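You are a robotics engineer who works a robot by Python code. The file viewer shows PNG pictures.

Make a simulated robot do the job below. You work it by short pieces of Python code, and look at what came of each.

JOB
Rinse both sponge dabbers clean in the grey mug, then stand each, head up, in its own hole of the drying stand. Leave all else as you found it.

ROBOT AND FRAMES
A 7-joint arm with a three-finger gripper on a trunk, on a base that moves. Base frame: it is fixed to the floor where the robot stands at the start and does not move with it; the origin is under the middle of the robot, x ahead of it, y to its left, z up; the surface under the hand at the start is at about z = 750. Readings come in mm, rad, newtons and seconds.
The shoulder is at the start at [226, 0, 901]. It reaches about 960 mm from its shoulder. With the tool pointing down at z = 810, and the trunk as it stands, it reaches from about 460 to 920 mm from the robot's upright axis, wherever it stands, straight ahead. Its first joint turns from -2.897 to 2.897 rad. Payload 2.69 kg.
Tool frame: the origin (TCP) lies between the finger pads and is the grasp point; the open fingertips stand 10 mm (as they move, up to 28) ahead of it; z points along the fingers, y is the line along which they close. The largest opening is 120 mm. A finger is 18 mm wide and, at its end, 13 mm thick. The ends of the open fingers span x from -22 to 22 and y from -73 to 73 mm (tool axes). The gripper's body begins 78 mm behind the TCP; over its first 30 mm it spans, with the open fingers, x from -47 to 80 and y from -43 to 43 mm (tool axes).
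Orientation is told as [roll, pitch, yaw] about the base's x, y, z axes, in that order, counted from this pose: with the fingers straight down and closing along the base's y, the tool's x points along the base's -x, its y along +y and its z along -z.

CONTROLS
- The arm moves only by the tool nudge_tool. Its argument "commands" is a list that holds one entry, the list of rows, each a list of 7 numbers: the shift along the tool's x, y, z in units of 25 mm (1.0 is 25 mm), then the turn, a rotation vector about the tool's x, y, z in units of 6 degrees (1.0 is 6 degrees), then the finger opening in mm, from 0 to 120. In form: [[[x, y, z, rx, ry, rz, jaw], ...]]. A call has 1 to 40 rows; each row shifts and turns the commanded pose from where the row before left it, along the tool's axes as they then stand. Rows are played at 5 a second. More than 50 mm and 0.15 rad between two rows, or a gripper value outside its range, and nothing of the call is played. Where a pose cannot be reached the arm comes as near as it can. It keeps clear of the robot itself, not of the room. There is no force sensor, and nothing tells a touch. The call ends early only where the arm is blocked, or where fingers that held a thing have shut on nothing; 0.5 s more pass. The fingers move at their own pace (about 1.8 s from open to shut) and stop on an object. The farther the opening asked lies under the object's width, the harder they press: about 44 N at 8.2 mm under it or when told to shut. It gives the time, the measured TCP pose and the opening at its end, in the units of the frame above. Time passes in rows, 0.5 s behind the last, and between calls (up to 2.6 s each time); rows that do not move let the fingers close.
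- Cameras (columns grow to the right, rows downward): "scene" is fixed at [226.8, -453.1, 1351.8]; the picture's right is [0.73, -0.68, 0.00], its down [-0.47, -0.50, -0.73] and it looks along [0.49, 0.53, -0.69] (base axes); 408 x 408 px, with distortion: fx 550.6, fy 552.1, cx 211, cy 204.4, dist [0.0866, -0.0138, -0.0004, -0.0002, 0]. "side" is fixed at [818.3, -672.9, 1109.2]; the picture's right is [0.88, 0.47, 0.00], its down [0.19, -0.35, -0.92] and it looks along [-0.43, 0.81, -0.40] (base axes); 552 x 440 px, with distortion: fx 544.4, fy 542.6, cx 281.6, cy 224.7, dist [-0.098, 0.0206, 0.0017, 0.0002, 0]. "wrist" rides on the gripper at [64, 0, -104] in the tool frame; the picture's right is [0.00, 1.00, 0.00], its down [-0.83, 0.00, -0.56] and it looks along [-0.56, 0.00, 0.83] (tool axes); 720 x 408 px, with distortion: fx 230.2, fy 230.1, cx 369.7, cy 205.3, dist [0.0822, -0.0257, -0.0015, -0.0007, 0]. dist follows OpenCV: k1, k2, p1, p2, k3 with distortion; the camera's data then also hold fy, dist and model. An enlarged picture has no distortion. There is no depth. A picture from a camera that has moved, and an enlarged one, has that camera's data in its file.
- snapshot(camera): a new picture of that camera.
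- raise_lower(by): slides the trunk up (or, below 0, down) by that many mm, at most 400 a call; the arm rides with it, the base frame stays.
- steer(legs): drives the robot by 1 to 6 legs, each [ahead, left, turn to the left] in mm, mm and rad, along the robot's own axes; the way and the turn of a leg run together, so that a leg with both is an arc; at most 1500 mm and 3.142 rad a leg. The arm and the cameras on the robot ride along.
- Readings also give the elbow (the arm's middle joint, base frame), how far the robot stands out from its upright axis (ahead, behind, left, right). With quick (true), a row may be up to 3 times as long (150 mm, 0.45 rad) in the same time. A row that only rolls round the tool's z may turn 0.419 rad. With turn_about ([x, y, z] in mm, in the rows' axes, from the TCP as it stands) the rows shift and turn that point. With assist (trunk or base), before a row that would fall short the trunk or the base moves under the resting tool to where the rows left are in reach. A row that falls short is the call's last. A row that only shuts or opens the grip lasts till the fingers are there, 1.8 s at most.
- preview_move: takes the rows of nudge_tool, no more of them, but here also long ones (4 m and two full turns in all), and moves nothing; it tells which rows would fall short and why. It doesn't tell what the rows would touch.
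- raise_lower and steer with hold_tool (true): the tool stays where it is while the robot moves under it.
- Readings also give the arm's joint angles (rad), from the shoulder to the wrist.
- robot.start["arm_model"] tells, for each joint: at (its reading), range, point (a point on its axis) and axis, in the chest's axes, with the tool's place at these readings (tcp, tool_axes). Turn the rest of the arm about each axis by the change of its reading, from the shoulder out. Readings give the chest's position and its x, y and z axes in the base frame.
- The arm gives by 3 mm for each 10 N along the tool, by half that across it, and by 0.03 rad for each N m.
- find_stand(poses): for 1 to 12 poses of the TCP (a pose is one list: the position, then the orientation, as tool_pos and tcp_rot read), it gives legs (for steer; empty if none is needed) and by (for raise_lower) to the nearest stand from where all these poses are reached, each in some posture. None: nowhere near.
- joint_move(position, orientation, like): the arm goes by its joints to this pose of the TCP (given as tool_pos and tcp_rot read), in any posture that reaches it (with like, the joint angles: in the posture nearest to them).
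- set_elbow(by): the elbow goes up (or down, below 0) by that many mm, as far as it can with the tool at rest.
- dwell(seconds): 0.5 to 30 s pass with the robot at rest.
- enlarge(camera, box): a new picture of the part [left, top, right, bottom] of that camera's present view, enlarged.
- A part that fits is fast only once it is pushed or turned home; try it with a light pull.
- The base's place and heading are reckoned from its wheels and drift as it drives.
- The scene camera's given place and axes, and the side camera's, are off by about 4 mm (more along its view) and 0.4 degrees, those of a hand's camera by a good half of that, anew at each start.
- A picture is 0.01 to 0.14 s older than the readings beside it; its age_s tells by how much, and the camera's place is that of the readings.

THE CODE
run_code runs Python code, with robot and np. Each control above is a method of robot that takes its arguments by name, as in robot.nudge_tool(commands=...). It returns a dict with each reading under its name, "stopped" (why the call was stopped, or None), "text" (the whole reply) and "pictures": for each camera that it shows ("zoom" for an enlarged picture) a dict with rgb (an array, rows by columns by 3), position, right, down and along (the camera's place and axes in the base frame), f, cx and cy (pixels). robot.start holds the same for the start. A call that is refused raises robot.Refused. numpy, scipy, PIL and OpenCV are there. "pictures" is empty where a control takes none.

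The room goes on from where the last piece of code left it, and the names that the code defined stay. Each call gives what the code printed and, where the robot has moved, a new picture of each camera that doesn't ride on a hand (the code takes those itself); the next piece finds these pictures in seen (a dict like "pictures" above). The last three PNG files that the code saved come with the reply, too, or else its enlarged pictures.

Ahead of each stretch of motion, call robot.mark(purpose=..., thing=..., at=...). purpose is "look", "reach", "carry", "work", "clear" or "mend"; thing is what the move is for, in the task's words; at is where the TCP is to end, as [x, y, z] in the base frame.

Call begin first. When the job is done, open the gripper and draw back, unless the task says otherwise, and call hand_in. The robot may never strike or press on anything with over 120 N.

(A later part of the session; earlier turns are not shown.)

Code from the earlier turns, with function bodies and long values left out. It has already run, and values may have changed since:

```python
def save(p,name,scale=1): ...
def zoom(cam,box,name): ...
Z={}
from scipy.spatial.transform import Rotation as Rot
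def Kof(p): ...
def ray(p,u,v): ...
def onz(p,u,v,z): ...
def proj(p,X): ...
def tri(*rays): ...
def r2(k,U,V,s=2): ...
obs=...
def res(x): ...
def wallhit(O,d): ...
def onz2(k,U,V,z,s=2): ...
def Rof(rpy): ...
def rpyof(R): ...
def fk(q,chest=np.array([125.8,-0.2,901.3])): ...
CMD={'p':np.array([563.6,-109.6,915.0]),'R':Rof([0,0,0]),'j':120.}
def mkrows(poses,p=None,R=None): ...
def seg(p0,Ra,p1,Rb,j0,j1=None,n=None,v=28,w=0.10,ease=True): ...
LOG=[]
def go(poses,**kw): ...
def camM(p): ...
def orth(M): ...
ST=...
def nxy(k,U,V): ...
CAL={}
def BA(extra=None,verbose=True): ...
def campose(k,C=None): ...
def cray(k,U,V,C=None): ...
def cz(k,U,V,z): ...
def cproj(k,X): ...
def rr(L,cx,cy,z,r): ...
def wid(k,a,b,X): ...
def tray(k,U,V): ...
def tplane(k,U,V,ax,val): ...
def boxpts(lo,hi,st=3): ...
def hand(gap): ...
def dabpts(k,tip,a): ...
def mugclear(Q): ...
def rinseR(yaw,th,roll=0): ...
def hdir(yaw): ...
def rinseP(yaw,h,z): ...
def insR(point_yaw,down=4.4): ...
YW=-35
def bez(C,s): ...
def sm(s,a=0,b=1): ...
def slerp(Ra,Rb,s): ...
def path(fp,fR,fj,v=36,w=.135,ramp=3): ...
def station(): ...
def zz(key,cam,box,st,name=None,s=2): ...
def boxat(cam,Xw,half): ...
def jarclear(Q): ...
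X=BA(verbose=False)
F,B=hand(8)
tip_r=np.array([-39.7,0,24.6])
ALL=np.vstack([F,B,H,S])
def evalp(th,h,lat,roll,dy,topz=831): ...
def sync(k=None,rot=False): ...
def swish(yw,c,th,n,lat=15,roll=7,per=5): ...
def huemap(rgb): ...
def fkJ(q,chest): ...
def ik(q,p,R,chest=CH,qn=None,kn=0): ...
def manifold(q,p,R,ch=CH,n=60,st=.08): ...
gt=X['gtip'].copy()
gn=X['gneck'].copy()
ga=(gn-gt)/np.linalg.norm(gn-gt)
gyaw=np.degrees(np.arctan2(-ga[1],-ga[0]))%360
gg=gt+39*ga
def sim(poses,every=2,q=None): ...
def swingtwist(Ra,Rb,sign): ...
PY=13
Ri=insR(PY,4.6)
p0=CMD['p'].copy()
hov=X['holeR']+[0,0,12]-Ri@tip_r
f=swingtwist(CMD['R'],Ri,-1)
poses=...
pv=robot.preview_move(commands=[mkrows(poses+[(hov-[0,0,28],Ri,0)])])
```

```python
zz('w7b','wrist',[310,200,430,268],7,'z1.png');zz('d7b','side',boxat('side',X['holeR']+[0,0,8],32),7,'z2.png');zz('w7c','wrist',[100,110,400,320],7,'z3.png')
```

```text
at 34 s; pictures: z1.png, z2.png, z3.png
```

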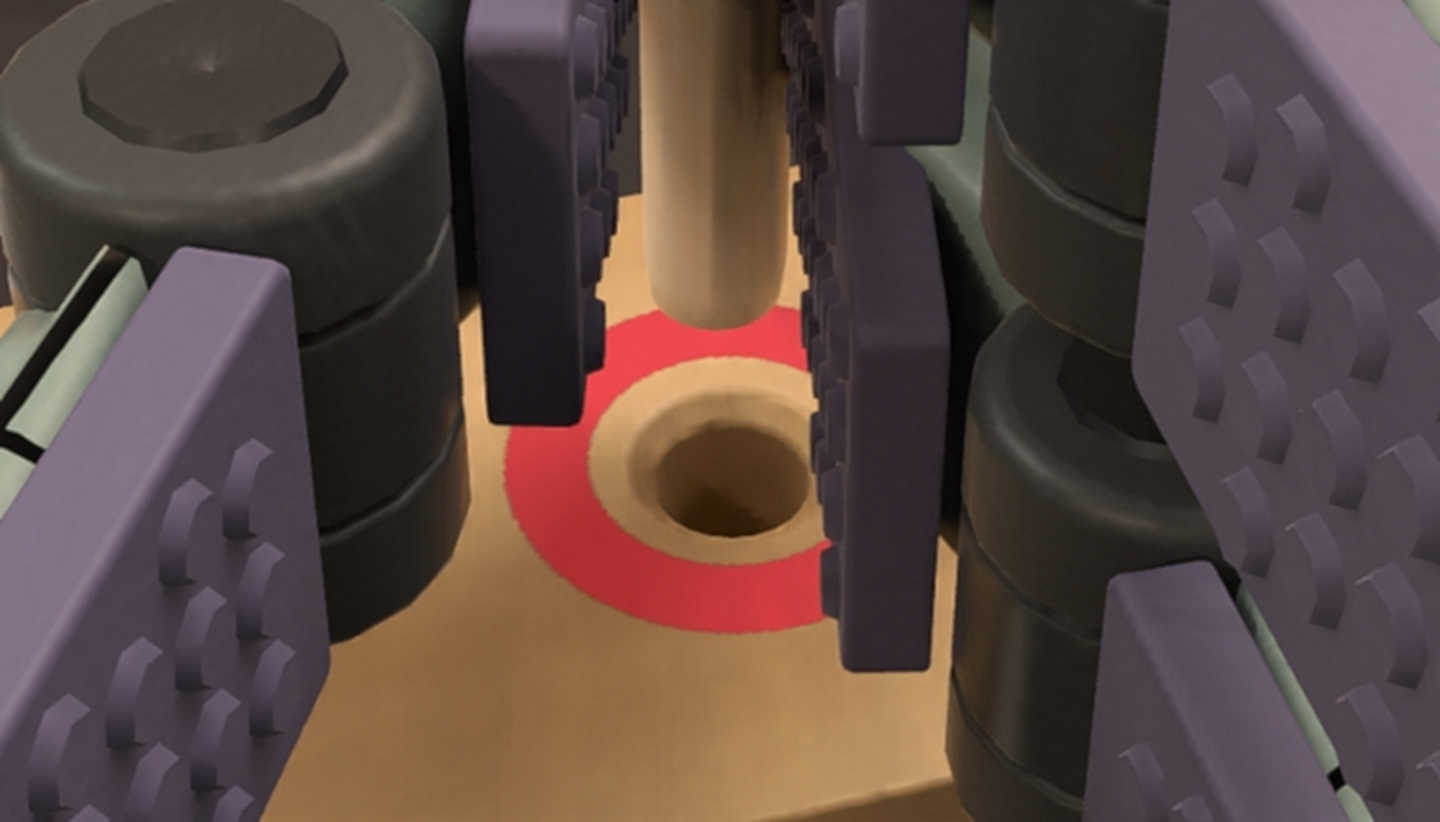

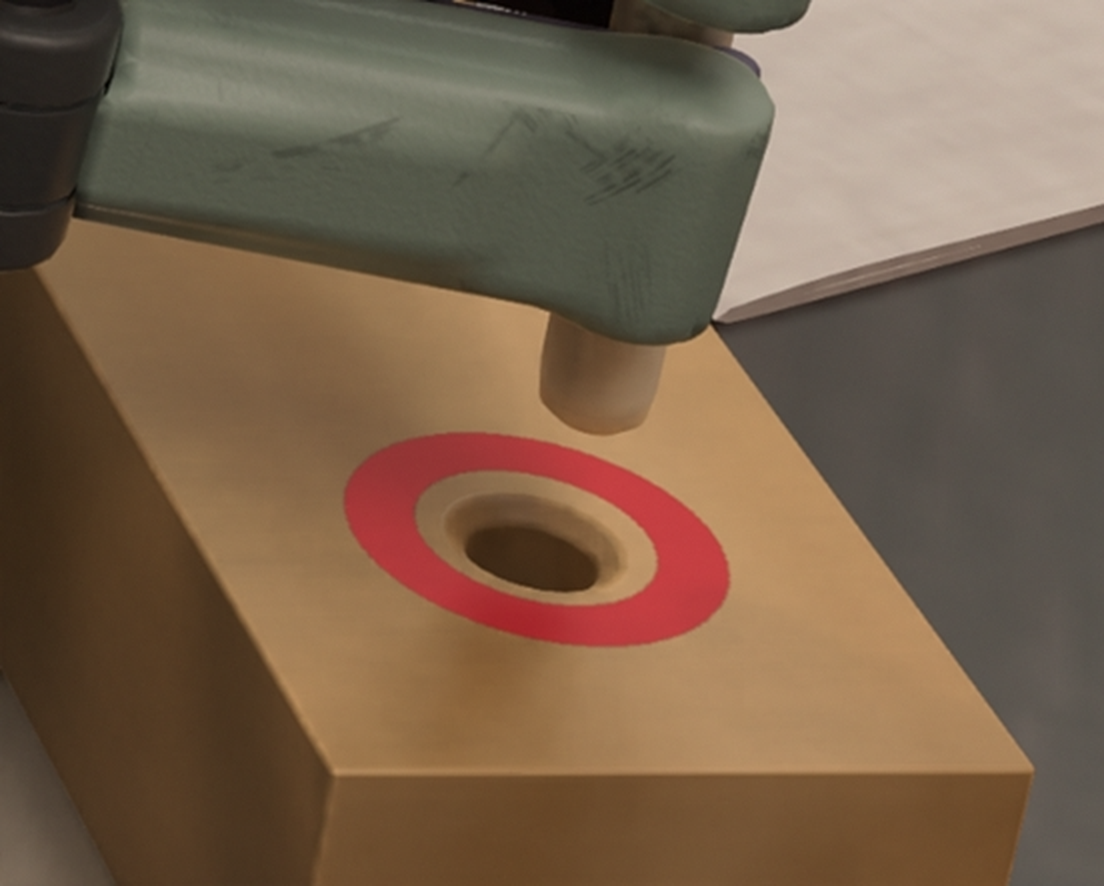

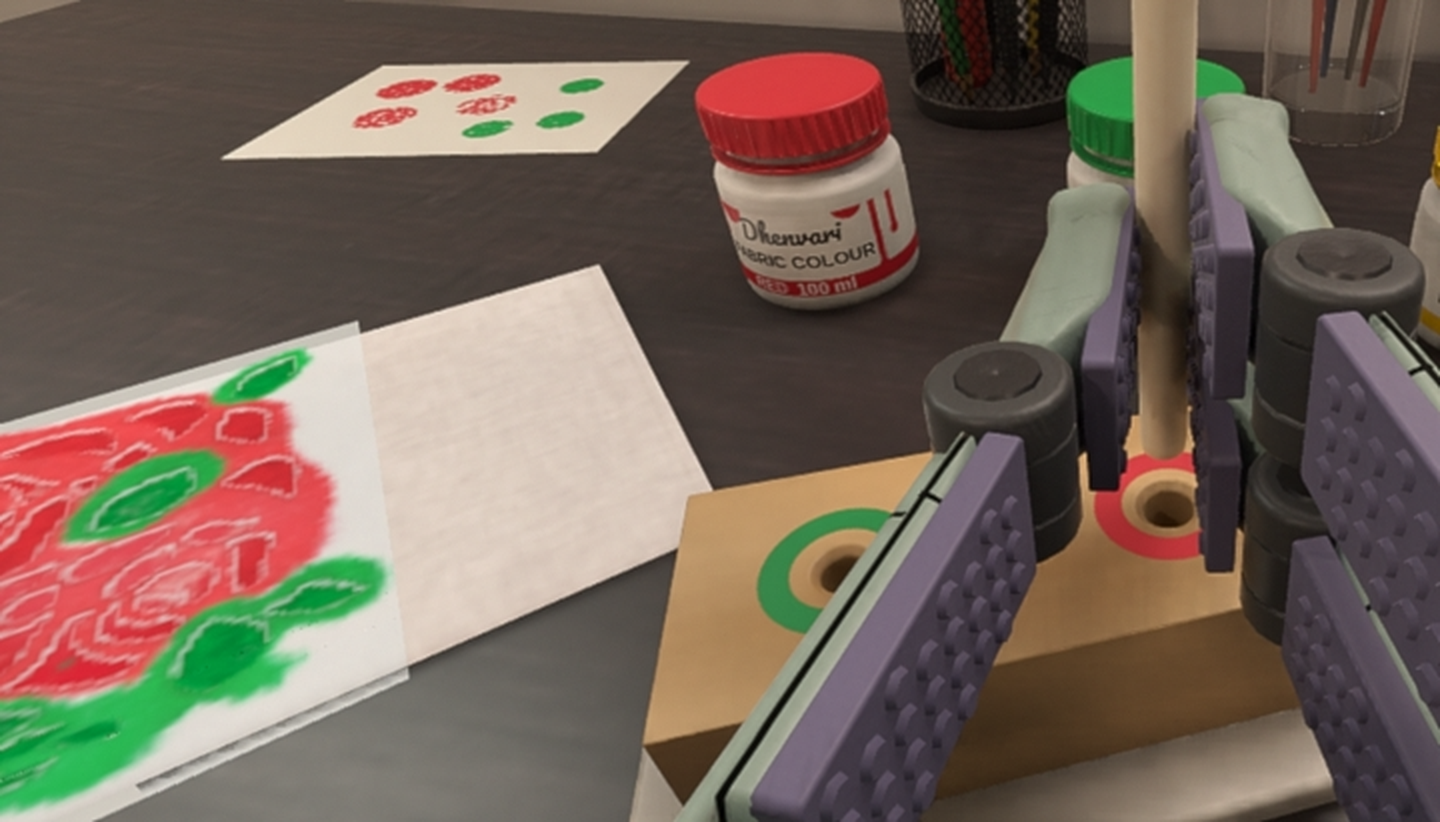

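```python
for n,a in dict(cd1=(598,152),cd2=(690,61),cd3=(221,158),cl2=(599,264),st1=(358,321),st3=(409,679),c2=(688,496),c1=(644,746)).items():obs[n].append(('w7c',*a))
obs['holeR']+=[('w7b',731,458),('d7b',536,538)]
X=BA(verbose=False);print(CAL[7][0],X['holeR'],X['holeG'],cproj('w7b',X['holeR']),cproj('d7b',X['holeR']))
T,e=tri(cray('w7b',716,286),cray('d7b',595,403));print('tip',T,e,T-X['holeR'])
Fc,e=tri(cray('d7a',868,141),cray('s7a',586,148));print('face',Fc,e,Fc-T)
tp,tR=CAL[7];print(tR.T@(T-tp),tR.T@(Fc-tp))
print([ (k,np.round(ST[k]['p']-ST[k]['cmd']['p'],1)) for k in ST if 'cmd' in ST[k]])
```

```text
[[ 0.649  0.066  4.775  2.93  -6.074 -1.553]
 [ 0.964 -0.39  -0.252  2.769  0.574  1.985]
 [-3.102 -0.298  4.074  2.754  0.372  2.426]
 [ 0.013 -0.246 -0.286  0.141 -0.23  -0.266]
 [ 0.08   0.299 -0.211 -0.925  0.988 -0.675]
 [-0.385  0.233  0.141  0.337 -0.43  -0.075]
 [-0.     0.     0.     0.     0.    -0.   ]
 [ 0.     0.     0.     0.     0.    -0.   ]
 [-0.    -0.     0.     0.     0.    -0.   ]
 [-0.     0.    -0.     0.     0.     0.   ]
 [ 0.133 -0.34   0.165  0.328  0.181  0.103]] 19.80587741181531
[ 789.771 -180.272  842.09 ] [ 808.362 -176.494  791.567] [ 781.734 -127.203  791.505] [[731.627 458.626]] [[536.464 539.12 ]]
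tip [ 810.361 -175.061  803.298] [0.0, 0.0] [ 1.999  1.433 11.73 ]
face [ 810.539 -175.015  906.763] [0.1, 0.1] [  0.178   0.047 103.465]
[-37.003  -0.429  24.219] [66.157 -0.563 16.266]
[(2, array([-0.8, -0.7, -1.8])), (3, array([ 1.1,  0.1, -1.3])), (4, array([ 0. ,  3.6, -3.5])), (5, array([ 1.1, -3.2,  1.4])), (6, array([-0.7, -0.8, -1.3])), (7, array([ 1.7,  2. , -3.4]))]
at 34 s; pictures: none, as the robot has not moved
```

```python
p0=CMD['p'].copy();d=np.array([-1.1,-.8,-8.])
r=go([(p0+d*s,Ri,0) for s in(.4,.8,1)]);k=station()
zz('w8b','wrist',[310,200,430,268],k,'z1.png');zz('d8b','side',boxat('side',X['holeR']+[0,0,8],32),k,'z2.png')
print({a:Z['d8b'][a]-Z['d7b'][a] for a in('f','cx','cy')})
```

```text
t: 35.2
tool_pos: [786.4, -181.2, 836.9]
tcp_rot: [0.008, 1.492, -2.91]
finger_gap: 7.8
joint angles: [-0.379, 1.892, 1.894, 2.136, 2.806, 1.836, -2.051]
elbow: [558.7, 97.0, 1005.2]
joints allow a turn about the tool's z of: [5.236, -1.047]
trunk travel left (down, up): [-478.0, 135.0]
robot x, y, heading: [0.4, 0.7, -0.005]
stands out: [818.0, 306.0, 306.0, 306.0]
chest position: [125.5, -0.7, 900.8]
chest axes: [[1.0, 0.0, -0.0001], [0.0, 1.0, 0.0], [0.0001, 0.0, 1.0]]
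cmd [ 786.802 -182.685  837.33 ] [-0.     1.491 -2.915]
station 8 [ 787.455 -181.454  836.176] [ 0.003  1.492 -2.915]
{'f': 0.0, 'cx': 0.0, 'cy': 0.0}
at 35 s; pictures: scene, side, z1.png, z2.png
```

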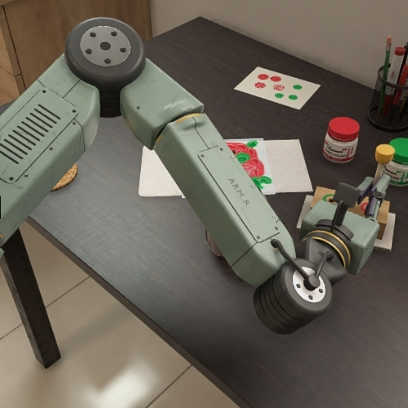

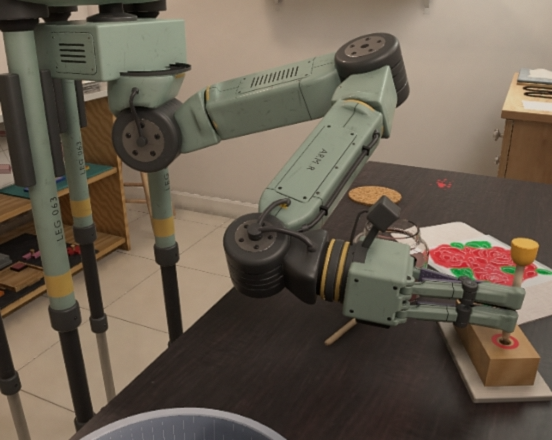

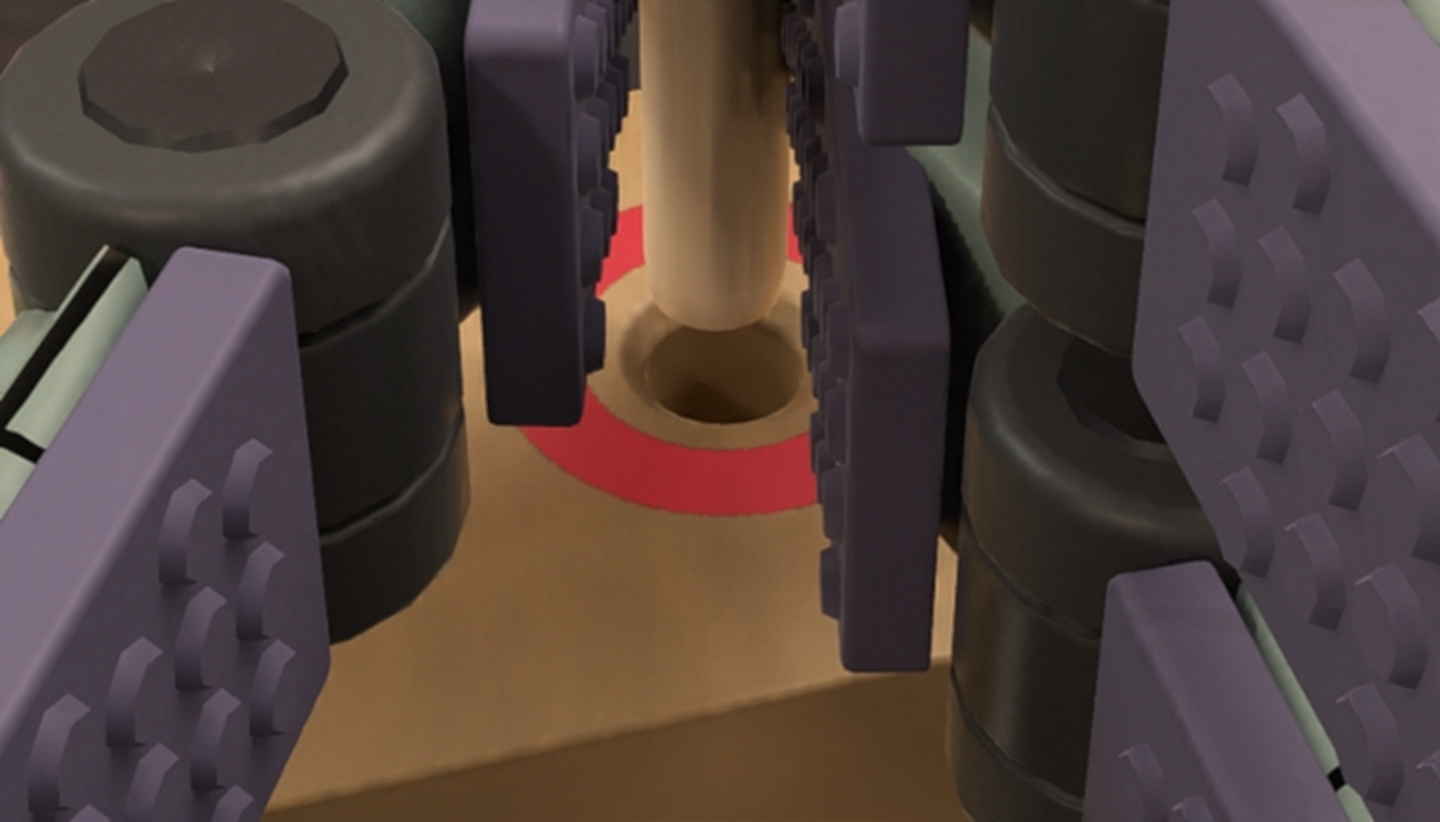

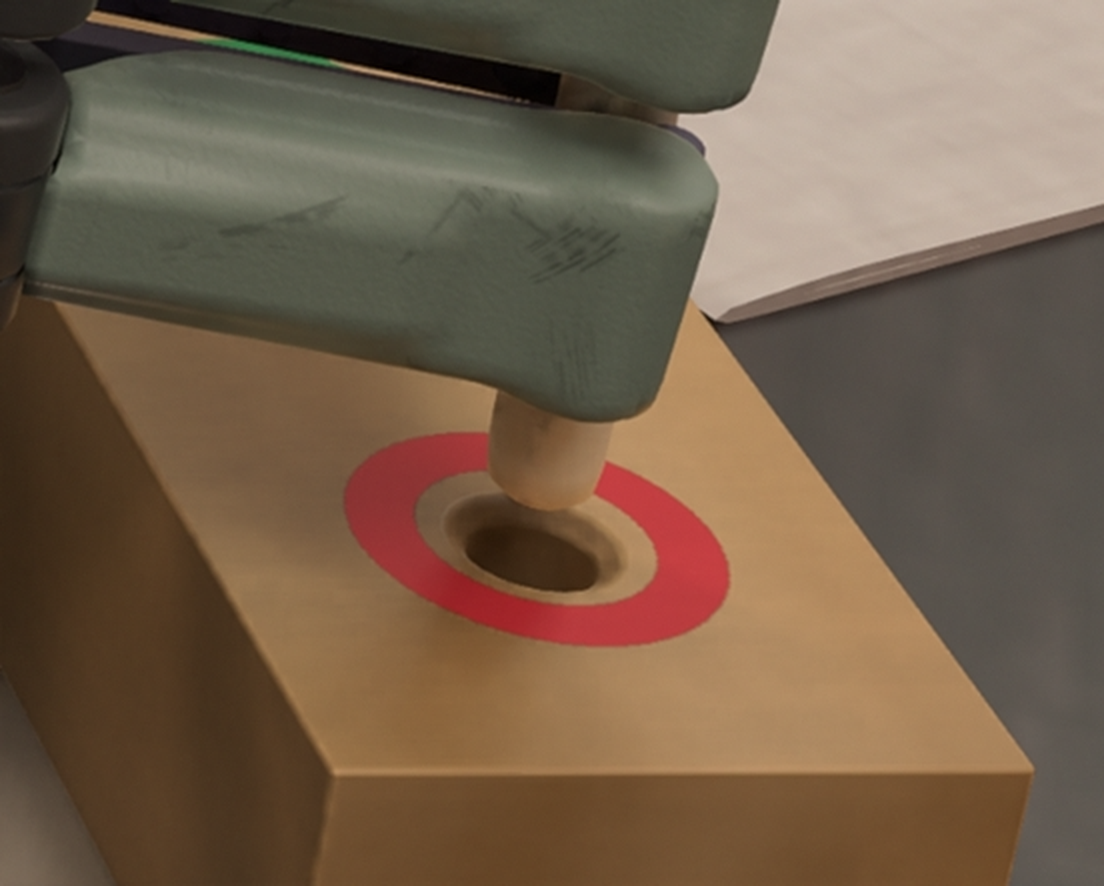

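```python
print(tri(cray('w8b',716,286),cray('d8b',544,478))[0]-X['holeR'])
p0=CMD['p'].copy();d=np.array([.3,0,-18.5])
r=go([(p0+d*s,Ri,0) for s in(.15,.35,.6,.85,1)]);k=station()
zz('w9b','wrist',[310,200,430,268],k,'z1.png');zz('d9a','side',boxat('side',X['holeR']+[-10,0,40],80),k,'z2.png')
```

```text
[-0.199  0.103  5.434]
t: 36.5
tool_pos: [788.2, -182.3, 817.4]
tcp_rot: [0.001, 1.491, -2.918]
finger_gap: 7.8
joint angles: [-0.339, 1.92, 1.974, 2.126, 2.787, 1.822, -2.131]
elbow: [561.0, 83.4, 1011.6]
joints allow a turn about the tool's z of: [5.236, -0.873]
trunk travel left (down, up): [-478.0, 135.0]
robot x, y, heading: [0.4, 0.7, -0.005]
stands out: [819.0, 306.0, 306.0, 306.0]
chest position: [125.5, -0.7, 900.4]
chest axes: [[1.0, -0.0001, 0.0], [0.0001, 1.0, 0.0], [0.0, 0.0, 1.0]]
cmd [ 787.102 -182.685  818.83 ] [-0.     1.491 -2.915]
station 9 [ 787.905 -181.656  816.857] [-0.007  1.492 -2.924]
at 37 s; pictures: scene, side, z1.png, z2.png
```

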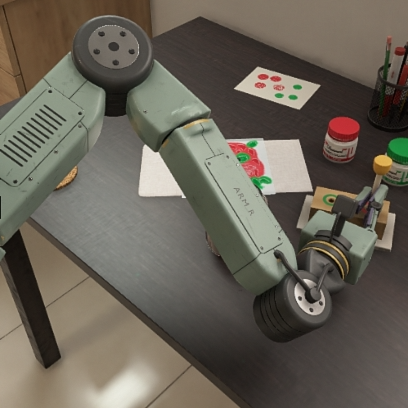

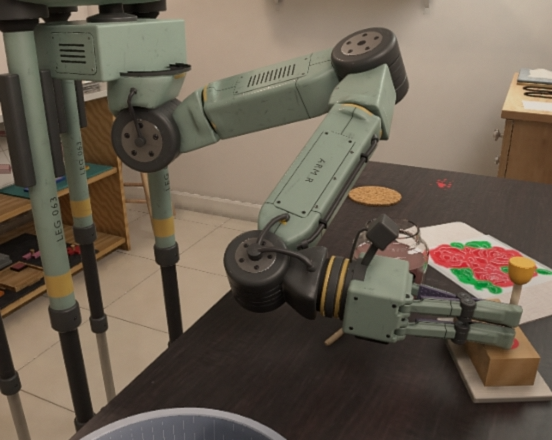

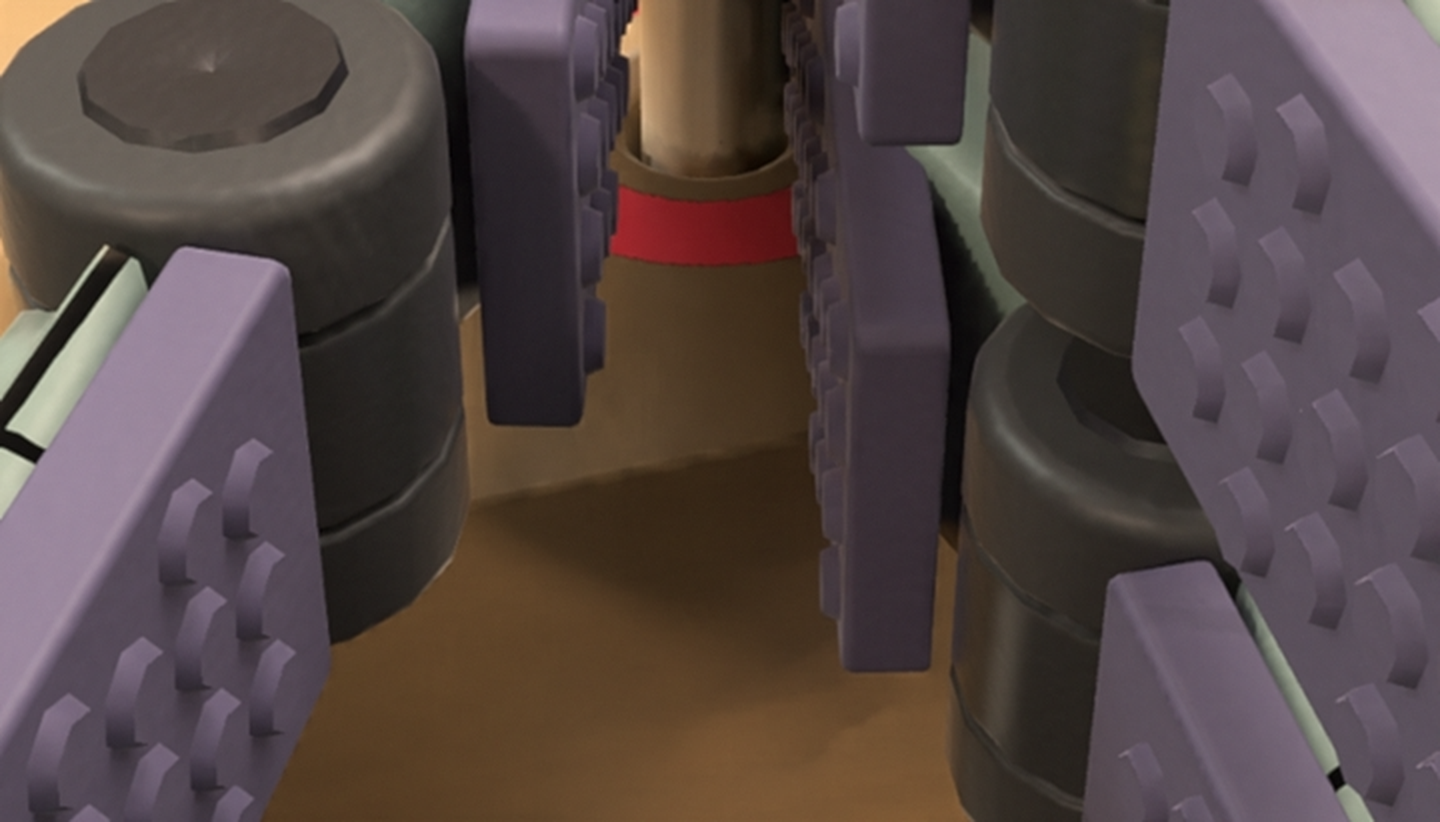

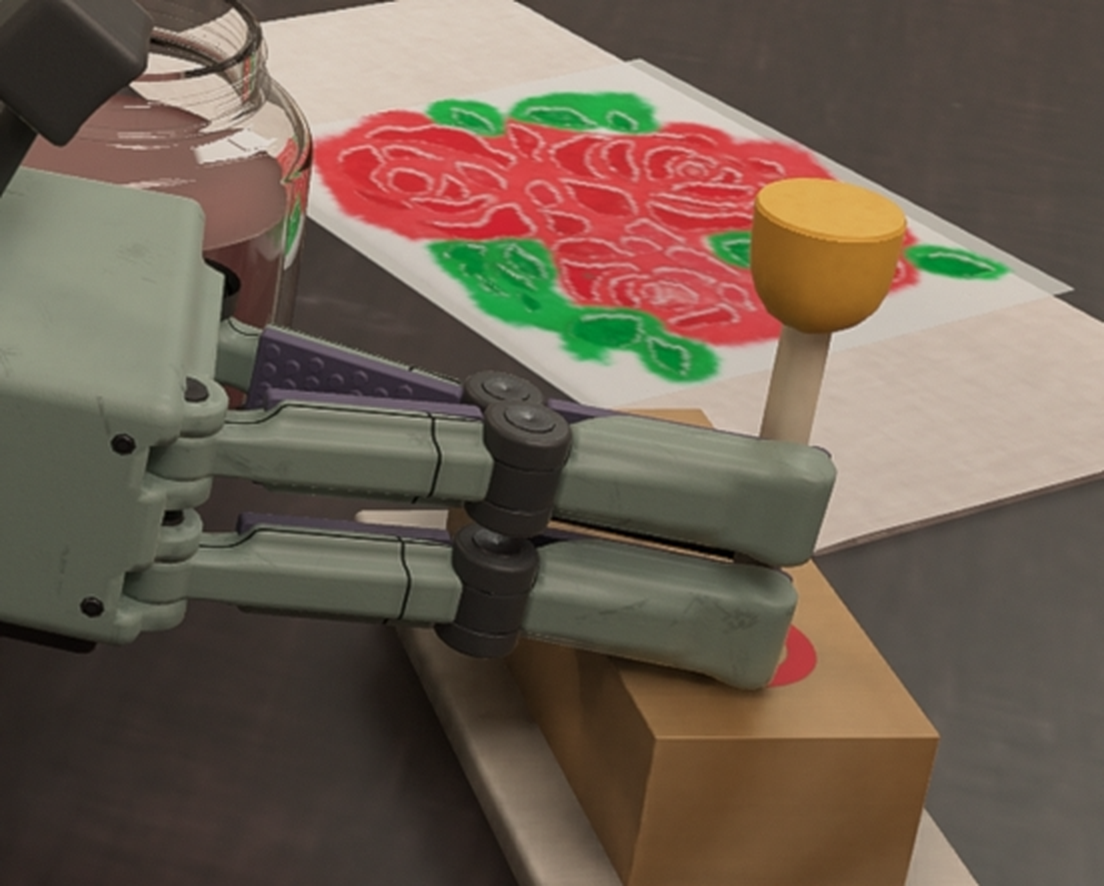

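```python
robot.mark(purpose='clear',thing='red sponge dabber',at=[float(x) for x in CMD['p']])
r=go([(CMD['p'],Ri,26)]);k=station()
zz('d10a','side',boxat('side',X['holeR']+[-10,0,40],80),k,'z2.png');zz('s10a','scene',boxat('scene',X['holeR']+[-10,0,45],50),k,'z3.png')
```

```text
t: 37.3
tool_pos: [788.3, -182.3, 817.8]
tcp_rot: [0.001, 1.491, -2.918]
finger_gap: 26.6
joint angles: [-0.339, 1.922, 1.972, 2.126, 2.787, 1.822, -2.131]
elbow: [561.4, 80.6, 1011.4]
joints allow a turn about the tool's z of: [5.236, -0.873]
trunk travel left (down, up): [-478.0, 135.0]
robot x, y, heading: [0.4, 0.7, -0.005]
stands out: [823.0, 306.0, 306.0, 306.0]
chest position: [125.5, -0.7, 900.4]
chest axes: [[1.0, 0.0, 0.0], [0.0, 1.0, 0.0], [0.0, 0.0, 1.0]]
cmd [ 787.102 -182.685  818.83 ] [-0.     1.491 -2.915]
station 10 [ 788.008 -181.642  817.264] [-0.007  1.492 -2.925]
at 38 s; pictures: scene, side, z2.png, z3.png
```

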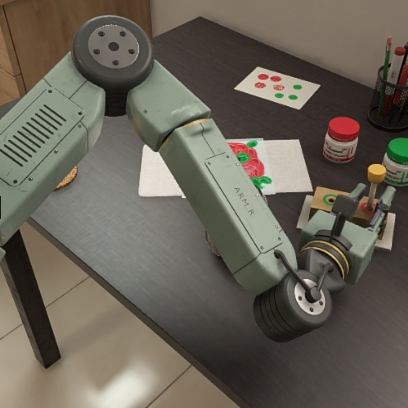

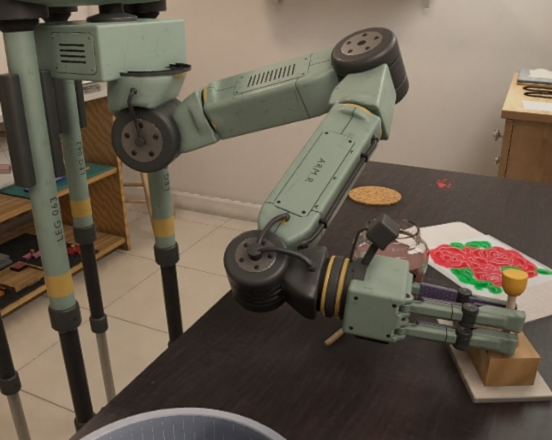

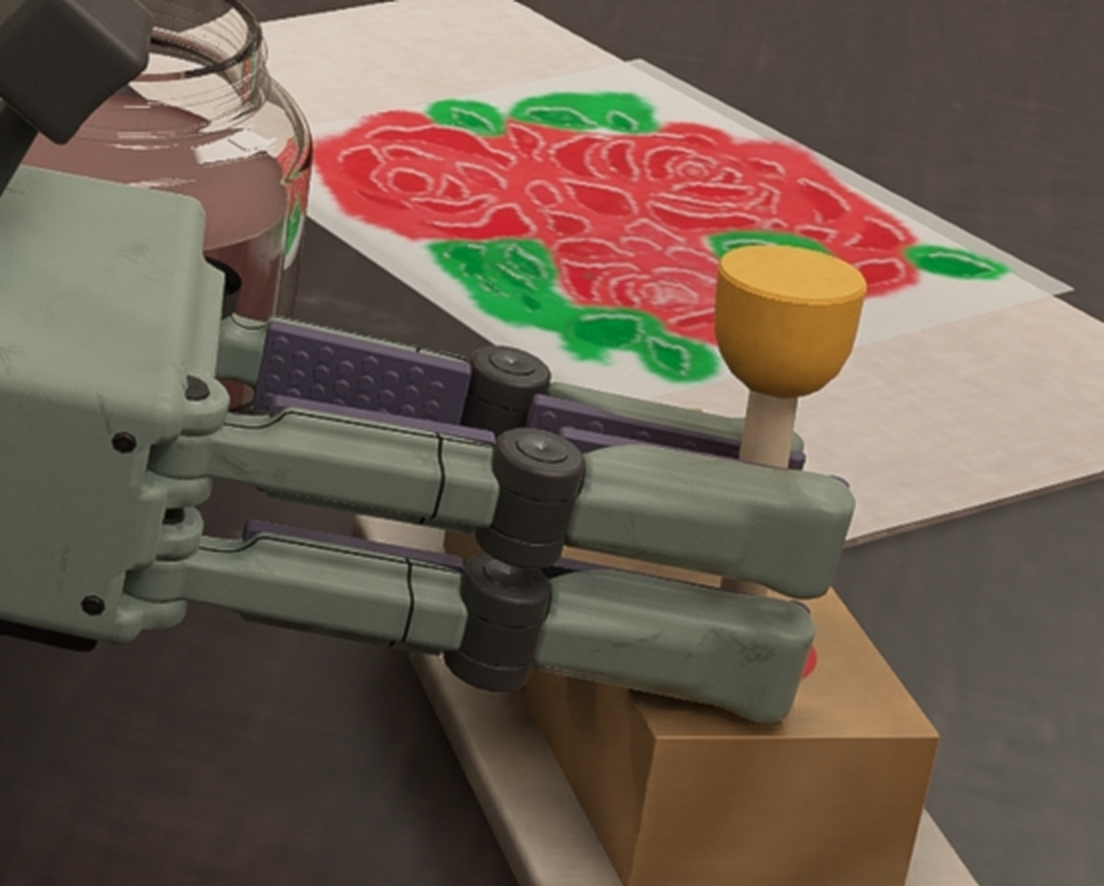

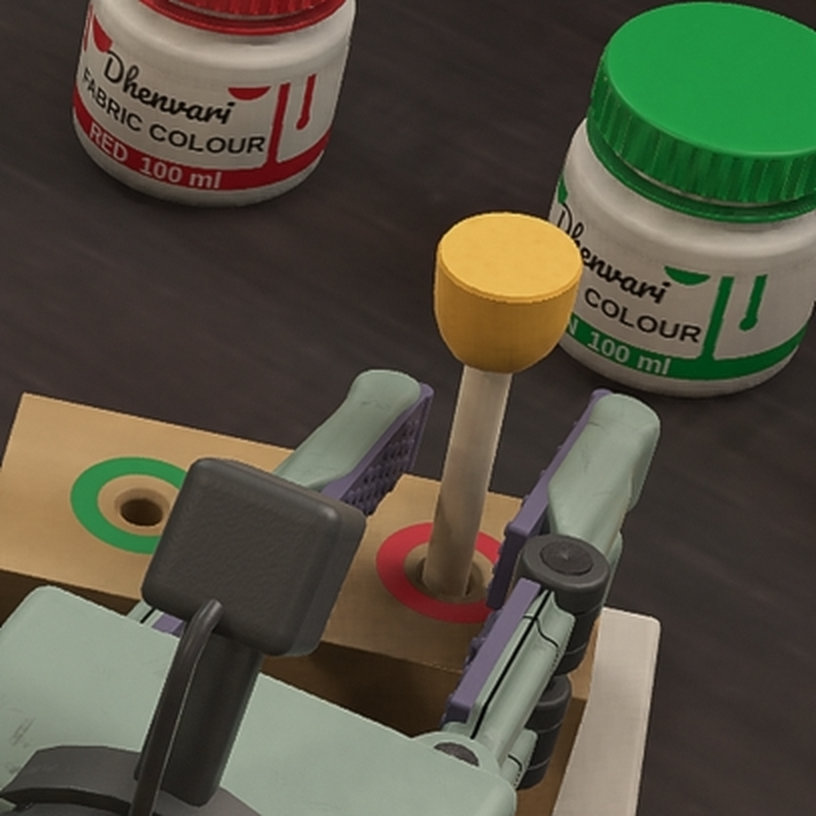

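```python
RF,e=tri(cray('d10a',793,272),cray('s10a',509,255));print(RF,e,RF-X['holeR'],'depth',105.2-np.linalg.norm(RF-X['holeR']))
gt=X['gtip'].copy();gn=X['gneck'].copy();ga=(gn-gt)/np.linalg.norm(gn-gt);gyaw=np.degrees(np.arctan2(-ga[1],-ga[0]))%360;gg=gt+39*ga;print(gt,ga,gyaw,gg)
su=(X['c4']-X['c1']);su/=np.linalg.norm(su);sv=np.cross([0,0,1],su);sc=(X['c1']+X['c3'])/2
def standclear(Q):
    d=np.stack([abs((Q-sc)@su)-55,abs((Q-sc)@sv)-25,Q[:,2]-791.6],1);return (np.linalg.norm(np.maximum(d,0),axis=1)+np.minimum(d.max(1),0)).min()
def redclear(Q):
    rr_=np.hypot(*(Q[:,:2]-RF[:2]).T);return min(np.hypot(np.maximum(rr_-12,0),np.maximum(abs(Q[:,2]-RF[2]+11)-12,0)).min(),np.hypot(np.maximum(rr_-5,0),np.maximum(Q[:,2]-RF[2],0)).min())
def report(poses,PTS):
    A=np.array([[jarclear(Q),mugclear(Q),standclear(Q),redclear(Q),Q[:,2].min()-749.6] for Q in(PTS@R.T+p for p,R,j in poses)])
    for n,a in zip(['jar','mug','stand','red','table'],A.T):print(n,np.minimum(np.round(a),99).astype(int).tolist())
    return A
FO=np.vstack(hand(26));Gg=rinseR(gyaw,0);p0=CMD['p'].copy();gpre=np.array([*gg[:2],803]);Ra=CMD['R'].copy()
A1=path(lambda s:bez([p0,p0-50*hdir(PY)+[0,0,22],gpre+[25,-5,60],gpre],s),lambda s:slerp(Ra,Gg,sm(s,.08,.92)),lambda s:26,v=30,w=.135)
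report(A1,FO);q=sim(A1,3)
a_g=np.array([np.cos(np.radians(3.1)),0.,-np.sin(np.radians(3.1))]);tip_g=np.array([-39,0,24.5]);Hg,Sg=dabpts('g',tip_g,a_g);ALLG=np.vstack([F,B,Hg,Sg])
g0=np.array([*gg[:2],778.5])
for YG in(255,265):
    print('YG',YG)
    lowg=rinseP(YG,8,865);topg=lowg+[0,0,90]
    A2=path(lambda s:bez([g0,g0+[-5,-30,150],topg+[-20,110,70],topg],s),lambda s:rinseR(gyaw+(YG-gyaw)*sm(s,.1,.9),40*sm(s,.1,.85)),lambda s:0,v=42,w=.14)
    q2=sim([(g0,Gg,0)]+A2+[(lowg,A2[-1][1],0)],4,q)
    print(robot.preview_move(commands=[mkrows(A1[1::2]+[(g0,Gg,0)]+A2[1::2]+[(lowg,A2[-1][1],0)]+swish(YG,lowg,40,1))])['text'])
```

```text
[ 805.163 -173.134  866.045] [0.1, 0.1] [-3.2    3.36  74.478] depth 30.577828439587847
[ 630.189 -212.368  753.156] [0.23  0.972 0.05 ] 256.709872556713 [ 639.143 -174.46   755.113]
jar [64, 64, 68, 72, 70, 68, 66, 64, 60, 57, 54, 53, 54, 56, 57, 52, 51]
mug [99, 99, 99, 99, 99, 99, 99, 99, 99, 99, 99, 99, 99, 99, 99, 99, 99]
stand [7, 13, 21, 29, 35, 44, 51, 55, 57, 57, 57, 59, 62, 67, 75, 84, 87]
red [3, 9, 16, 22, 27, 31, 36, 42, 48, 56, 65, 75, 85, 91, 99, 99, 99]
table [33, 43, 56, 59, 60, 60, 60, 60, 59, 58, 57, 56, 55, 53, 48, 34, 26]
0 [ 778. -184.  823.] [-0.34  1.93  1.96  2.15  2.77  1.85 -2.13] 0.0 elb [ 559.   81. 1013.] wr [ 550. -237.  842.]
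3 [ 738. -187.  837.] [-0.35  1.86  1.7   2.16  2.47  1.98 -2.17] 0.0 elb [ 563.   84. 1000.] wr [ 528. -265.  910.]
6 [ 714. -186.  841.] [-0.35  1.84  1.51  2.06  2.1   2.01 -2.3 ] 0.0 elb [ 562.   86. 1000.] wr [ 548. -275.  981.]
9 [ 694. -184.  841.] [-0.39  1.79  1.36  1.95  1.81  2.01 -2.44] 0.0 elb [562.  99. 987.] wr [ 584. -259. 1035.]
12 [ 673. -181.  837.] [-0.43  1.69  1.23  1.87  1.59  2.   -2.59] 0.0 elb [563. 118. 955.] wr [ 626. -221. 1064.]
15 [ 643. -175.  812.] [-0.51  1.55  1.17  1.9   1.45  1.96 -2.75] 0.0 elb [556. 147. 908.] wr [ 643. -175. 1047.]
16 [ 639. -174.  803.] [-0.52  1.54  1.18  1.92  1.46  1.95 -2.76] 0.0 elb [554. 150. 903.] wr [ 639. -174. 1038.]
YG 255
0 [ 639. -174.  778.] [-0.53  1.5   1.22  1.95  1.5   1.92 -2.76] 0.0 elb [552. 154. 888.] wr [ 639. -174. 1014.]
4 [ 642. -233.  880.] [-0.36  1.65  1.08  1.74  1.36  1.97 -2.79] 0.0 elb [571.  96. 946.] wr [ 647. -215. 1115.]
8 [ 660. -366.  961.] [-0.11  1.68  0.95  1.4   1.34  1.77 -2.74] 0.0 elb [582.  11. 959.] wr [ 687. -263. 1171.]
12 [ 685. -521.  971.] [ 0.22  1.7   0.97  0.96  1.41  1.56 -2.57] 0.0 elb [ 565. -107.  967.] wr [ 724. -375. 1151.]
15 [ 691. -557.  865.] [ 0.24  1.55  1.05  1.    1.48  1.42 -2.53] 0.0 elb [ 568. -117.  909.] wr [ 730. -410. 1045.]
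every row is in reach
YG 265
0 [ 639. -174.  778.] [-0.53  1.5   1.22  1.95  1.5   1.92 -2.76] 0.0 elb [552. 154. 888.] wr [ 639. -174. 1014.]
4 [ 643. -233.  880.] [-0.36  1.65  1.08  1.74  1.36  1.97 -2.81] 0.0 elb [571.  96. 947.] wr [ 647. -215. 1115.]
8 [ 661. -367.  961.] [-0.13  1.68  0.96  1.45  1.37  1.74 -2.86] 0.0 elb [582.  18. 960.] wr [ 676. -261. 1171.]
12 [ 686. -521.  971.] [ 0.17  1.69  0.99  1.1   1.48  1.48 -2.8 ] 0.0 elb [571. -90. 963.] wr [ 699. -370. 1151.]
15 [ 693. -557.  865.] [ 0.19  1.54  1.08  1.14  1.57  1.34 -2.78] 0.0 elb [ 573. -100.  905.] wr [ 706. -406. 1045.]
every row is in reach
at 38 s; pictures: scene, side
```

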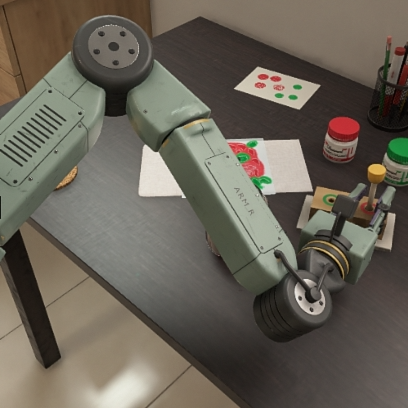

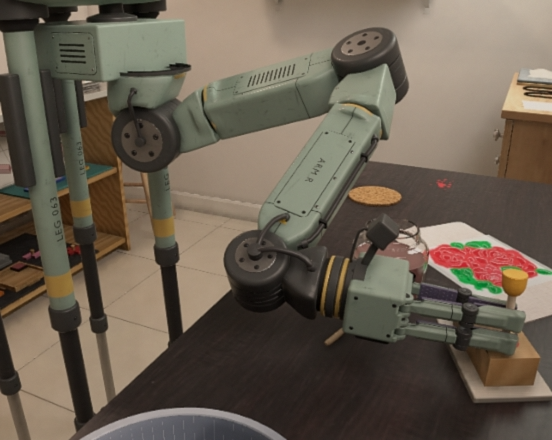

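```python
A1=path(lambda s:bez([p0,p0-55*hdir(PY)+[0,0,12],gpre+[25,-5,60],gpre],s),lambda s:slerp(Ra,Gg,sm(s,.1,.92)),lambda s:26,v=30,w=.135)
A=report(A1,FO)
pv=robot.preview_move(commands=[mkrows(A1)]);print(pv['text'])
if pv['text'].startswith('every') and A.min()>2:
    robot.mark(purpose='reach',thing='green sponge dabber',at=[float(x) for x in g0])
    r=go(A1);k=station()
    zz('w11a','wrist',[220,20,520,250],k,'z1.png');zz('s11a','scene',boxat('scene',gg+[0,10,20],50),k,'z2.png');zz('d11a','side',boxat('side',gpre+[0,0,45],95),k,'z3.png')
```

```text
jar [64, 63, 67, 70, 68, 66, 64, 63, 59, 56, 54, 53, 54, 56, 57, 52, 51]
mug [99, 99, 99, 99, 99, 99, 99, 99, 99, 99, 99, 99, 99, 99, 99, 99, 99]
stand [5, 10, 21, 28, 36, 44, 51, 55, 56, 57, 57, 59, 62, 67, 75, 84, 87]
red [3, 11, 19, 26, 31, 35, 39, 45, 52, 59, 68, 77, 86, 92, 99, 99, 99]
table [32, 39, 51, 55, 56, 56, 56, 57, 56, 55, 55, 54, 53, 51, 47, 34, 26]
every row is in reach
t: 41.4
tool_pos: [639.5, -172.2, 802.5]
tcp_rot: [0.001, -0.003, -1.804]
finger_gap: 26.6
joint angles: [-0.604, 1.791, 1.356, 1.929, 1.288, 1.686, -2.705]
elbow: [536.9, 169.6, 987.8]
joints allow a turn about the tool's z of: [5.76, -0.349]
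trunk travel left (down, up): [-478.0, 135.0]
robot x, y, heading: [0.4, 0.7, -0.005]
stands out: [686.0, 306.0, 306.0, 306.0]
chest position: [125.5, -0.7, 900.8]
chest axes: [[1.0, 0.0, 0.0], [0.0, 1.0, 0.0], [0.0, 0.0, 1.0]]
cmd [ 639.143 -174.46   803.   ] [-0.    -0.    -1.803]
station 11 [ 639.102 -173.098  801.944] [-0.    -0.001 -1.805]
at 41 s; pictures: scene, side, z1.png, z2.png, z3.png
```

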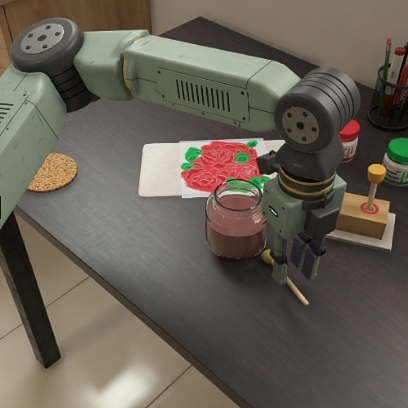

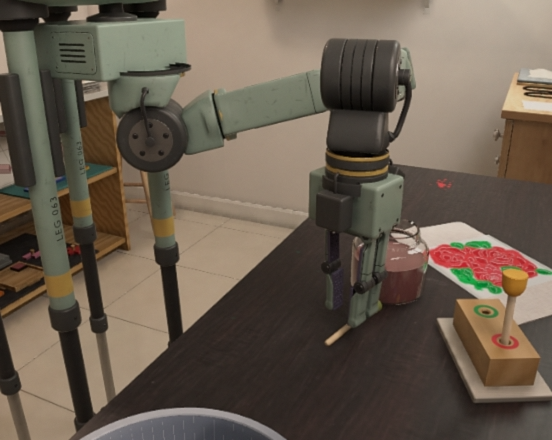

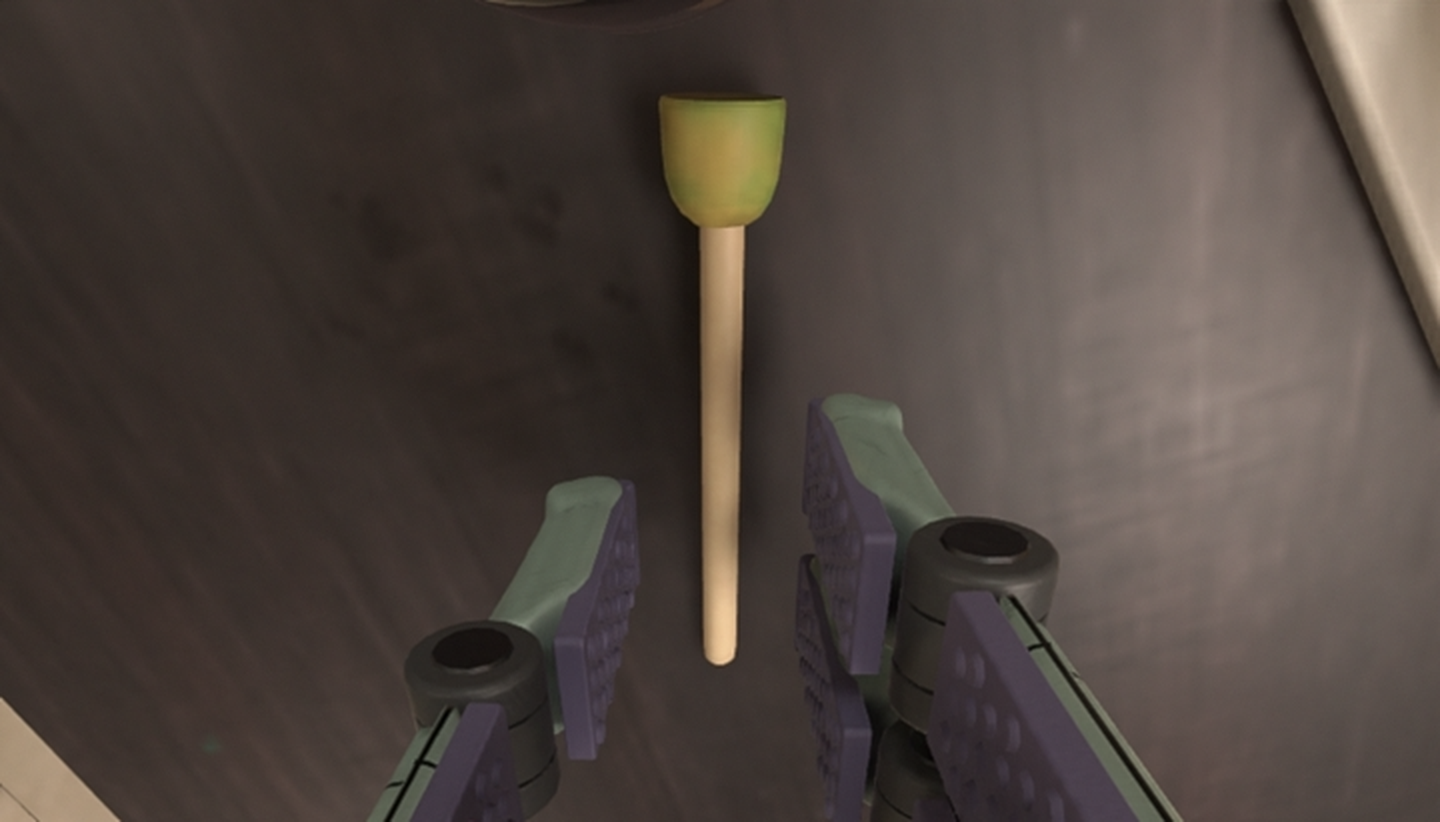

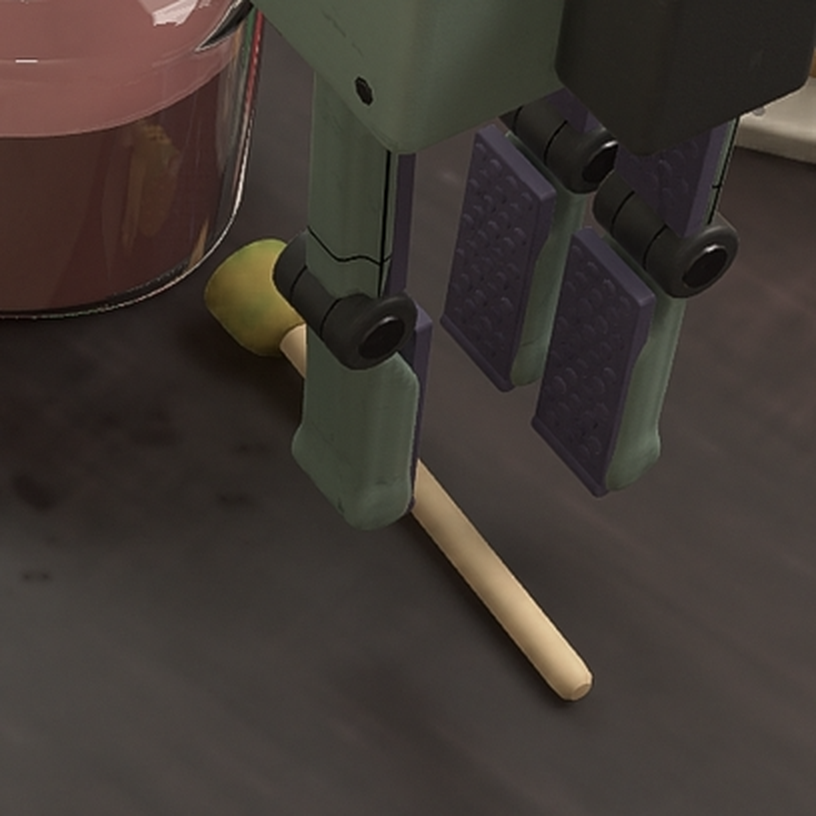

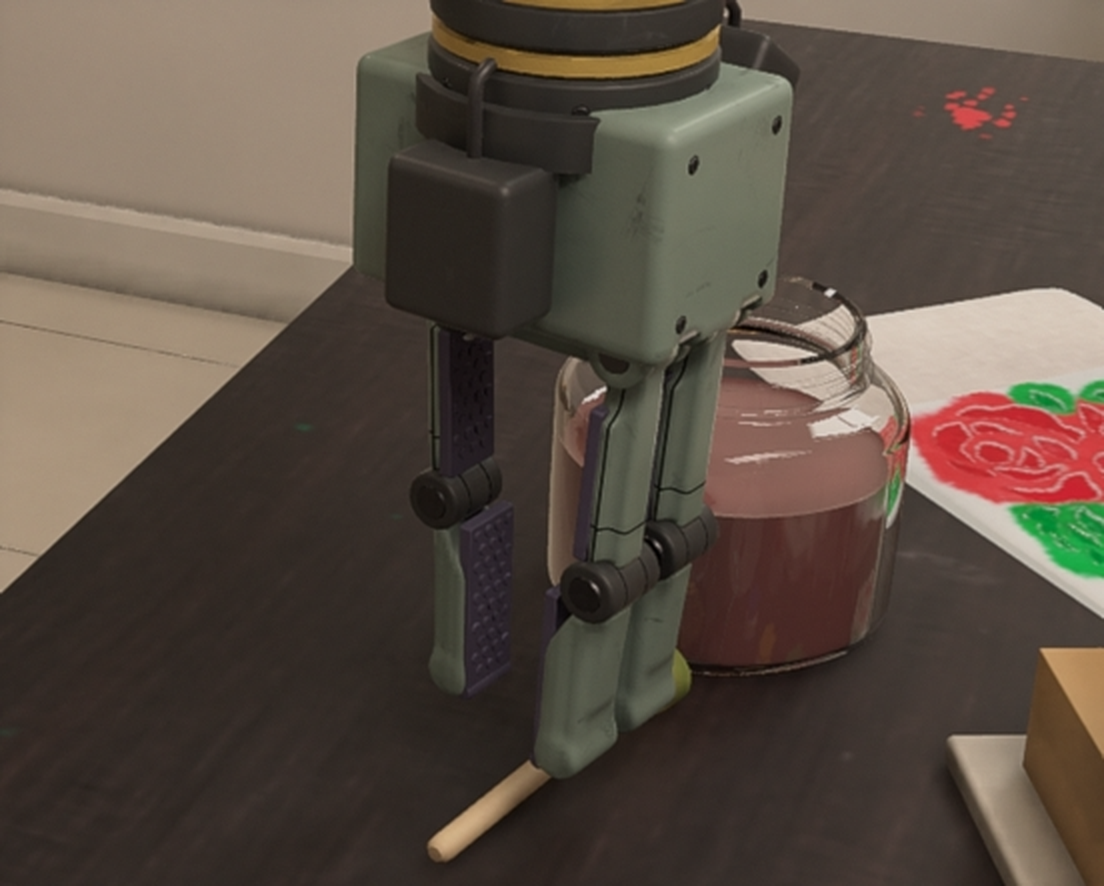

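```python
tp,tR=CAL[11];print(tR.T@(cz('w11a',720,664,754)-tp),tR.T@(gt-tp),tplane('s11a',597,496,0,-22),tplane('d11a',470,694,0,-9))
g=np.array([gg[0]+.1,gg[1]+.5,779.0])
poses=[(CMD['p']+(g-CMD['p'])*s,Gg,j) for s,j in((.45,22),(.8,18),(1,18))]+[(g,Gg,0),(g,Gg,0)]
r=go(poses);k=station()
zz('w12a','wrist',[220,0,520,240],k,'z1.png');zz('d12a','side',boxat('side',gg+[0,0,15],40),k,'z2.png')
```

```text
[-39.571  -0.102  47.999] [-40.198   0.436  48.844] [-22.     13.512  25.882] [ -9.    -13.408  25.051]
t: 43.4
tool_pos: [639.1, -174.0, 779.5]
tcp_rot: [0.001, -0.003, -1.804]
finger_gap: 6.9
joint angles: [-0.602, 1.766, 1.398, 1.948, 1.325, 1.655, -2.712]
elbow: [536.4, 170.3, 976.2]
joints allow a turn about the tool's z of: [5.76, -0.349]
trunk travel left (down, up): [-478.0, 135.0]
robot x, y, heading: [0.4, 0.7, -0.005]
stands out: [686.0, 306.0, 306.0, 306.0]
chest position: [125.5, -0.7, 900.8]
chest axes: [[1.0, 0.0, 0.0], [0.0, 1.0, 0.0], [0.0, 0.0, 1.0]]
cmd [ 639.243 -173.96   779.   ] [ 0.     0.    -1.803]
station 12 [ 638.977 -174.029  779.067] [ 0.001 -0.002 -1.803]
at 43 s; pictures: scene, side, z1.png, z2.png
```

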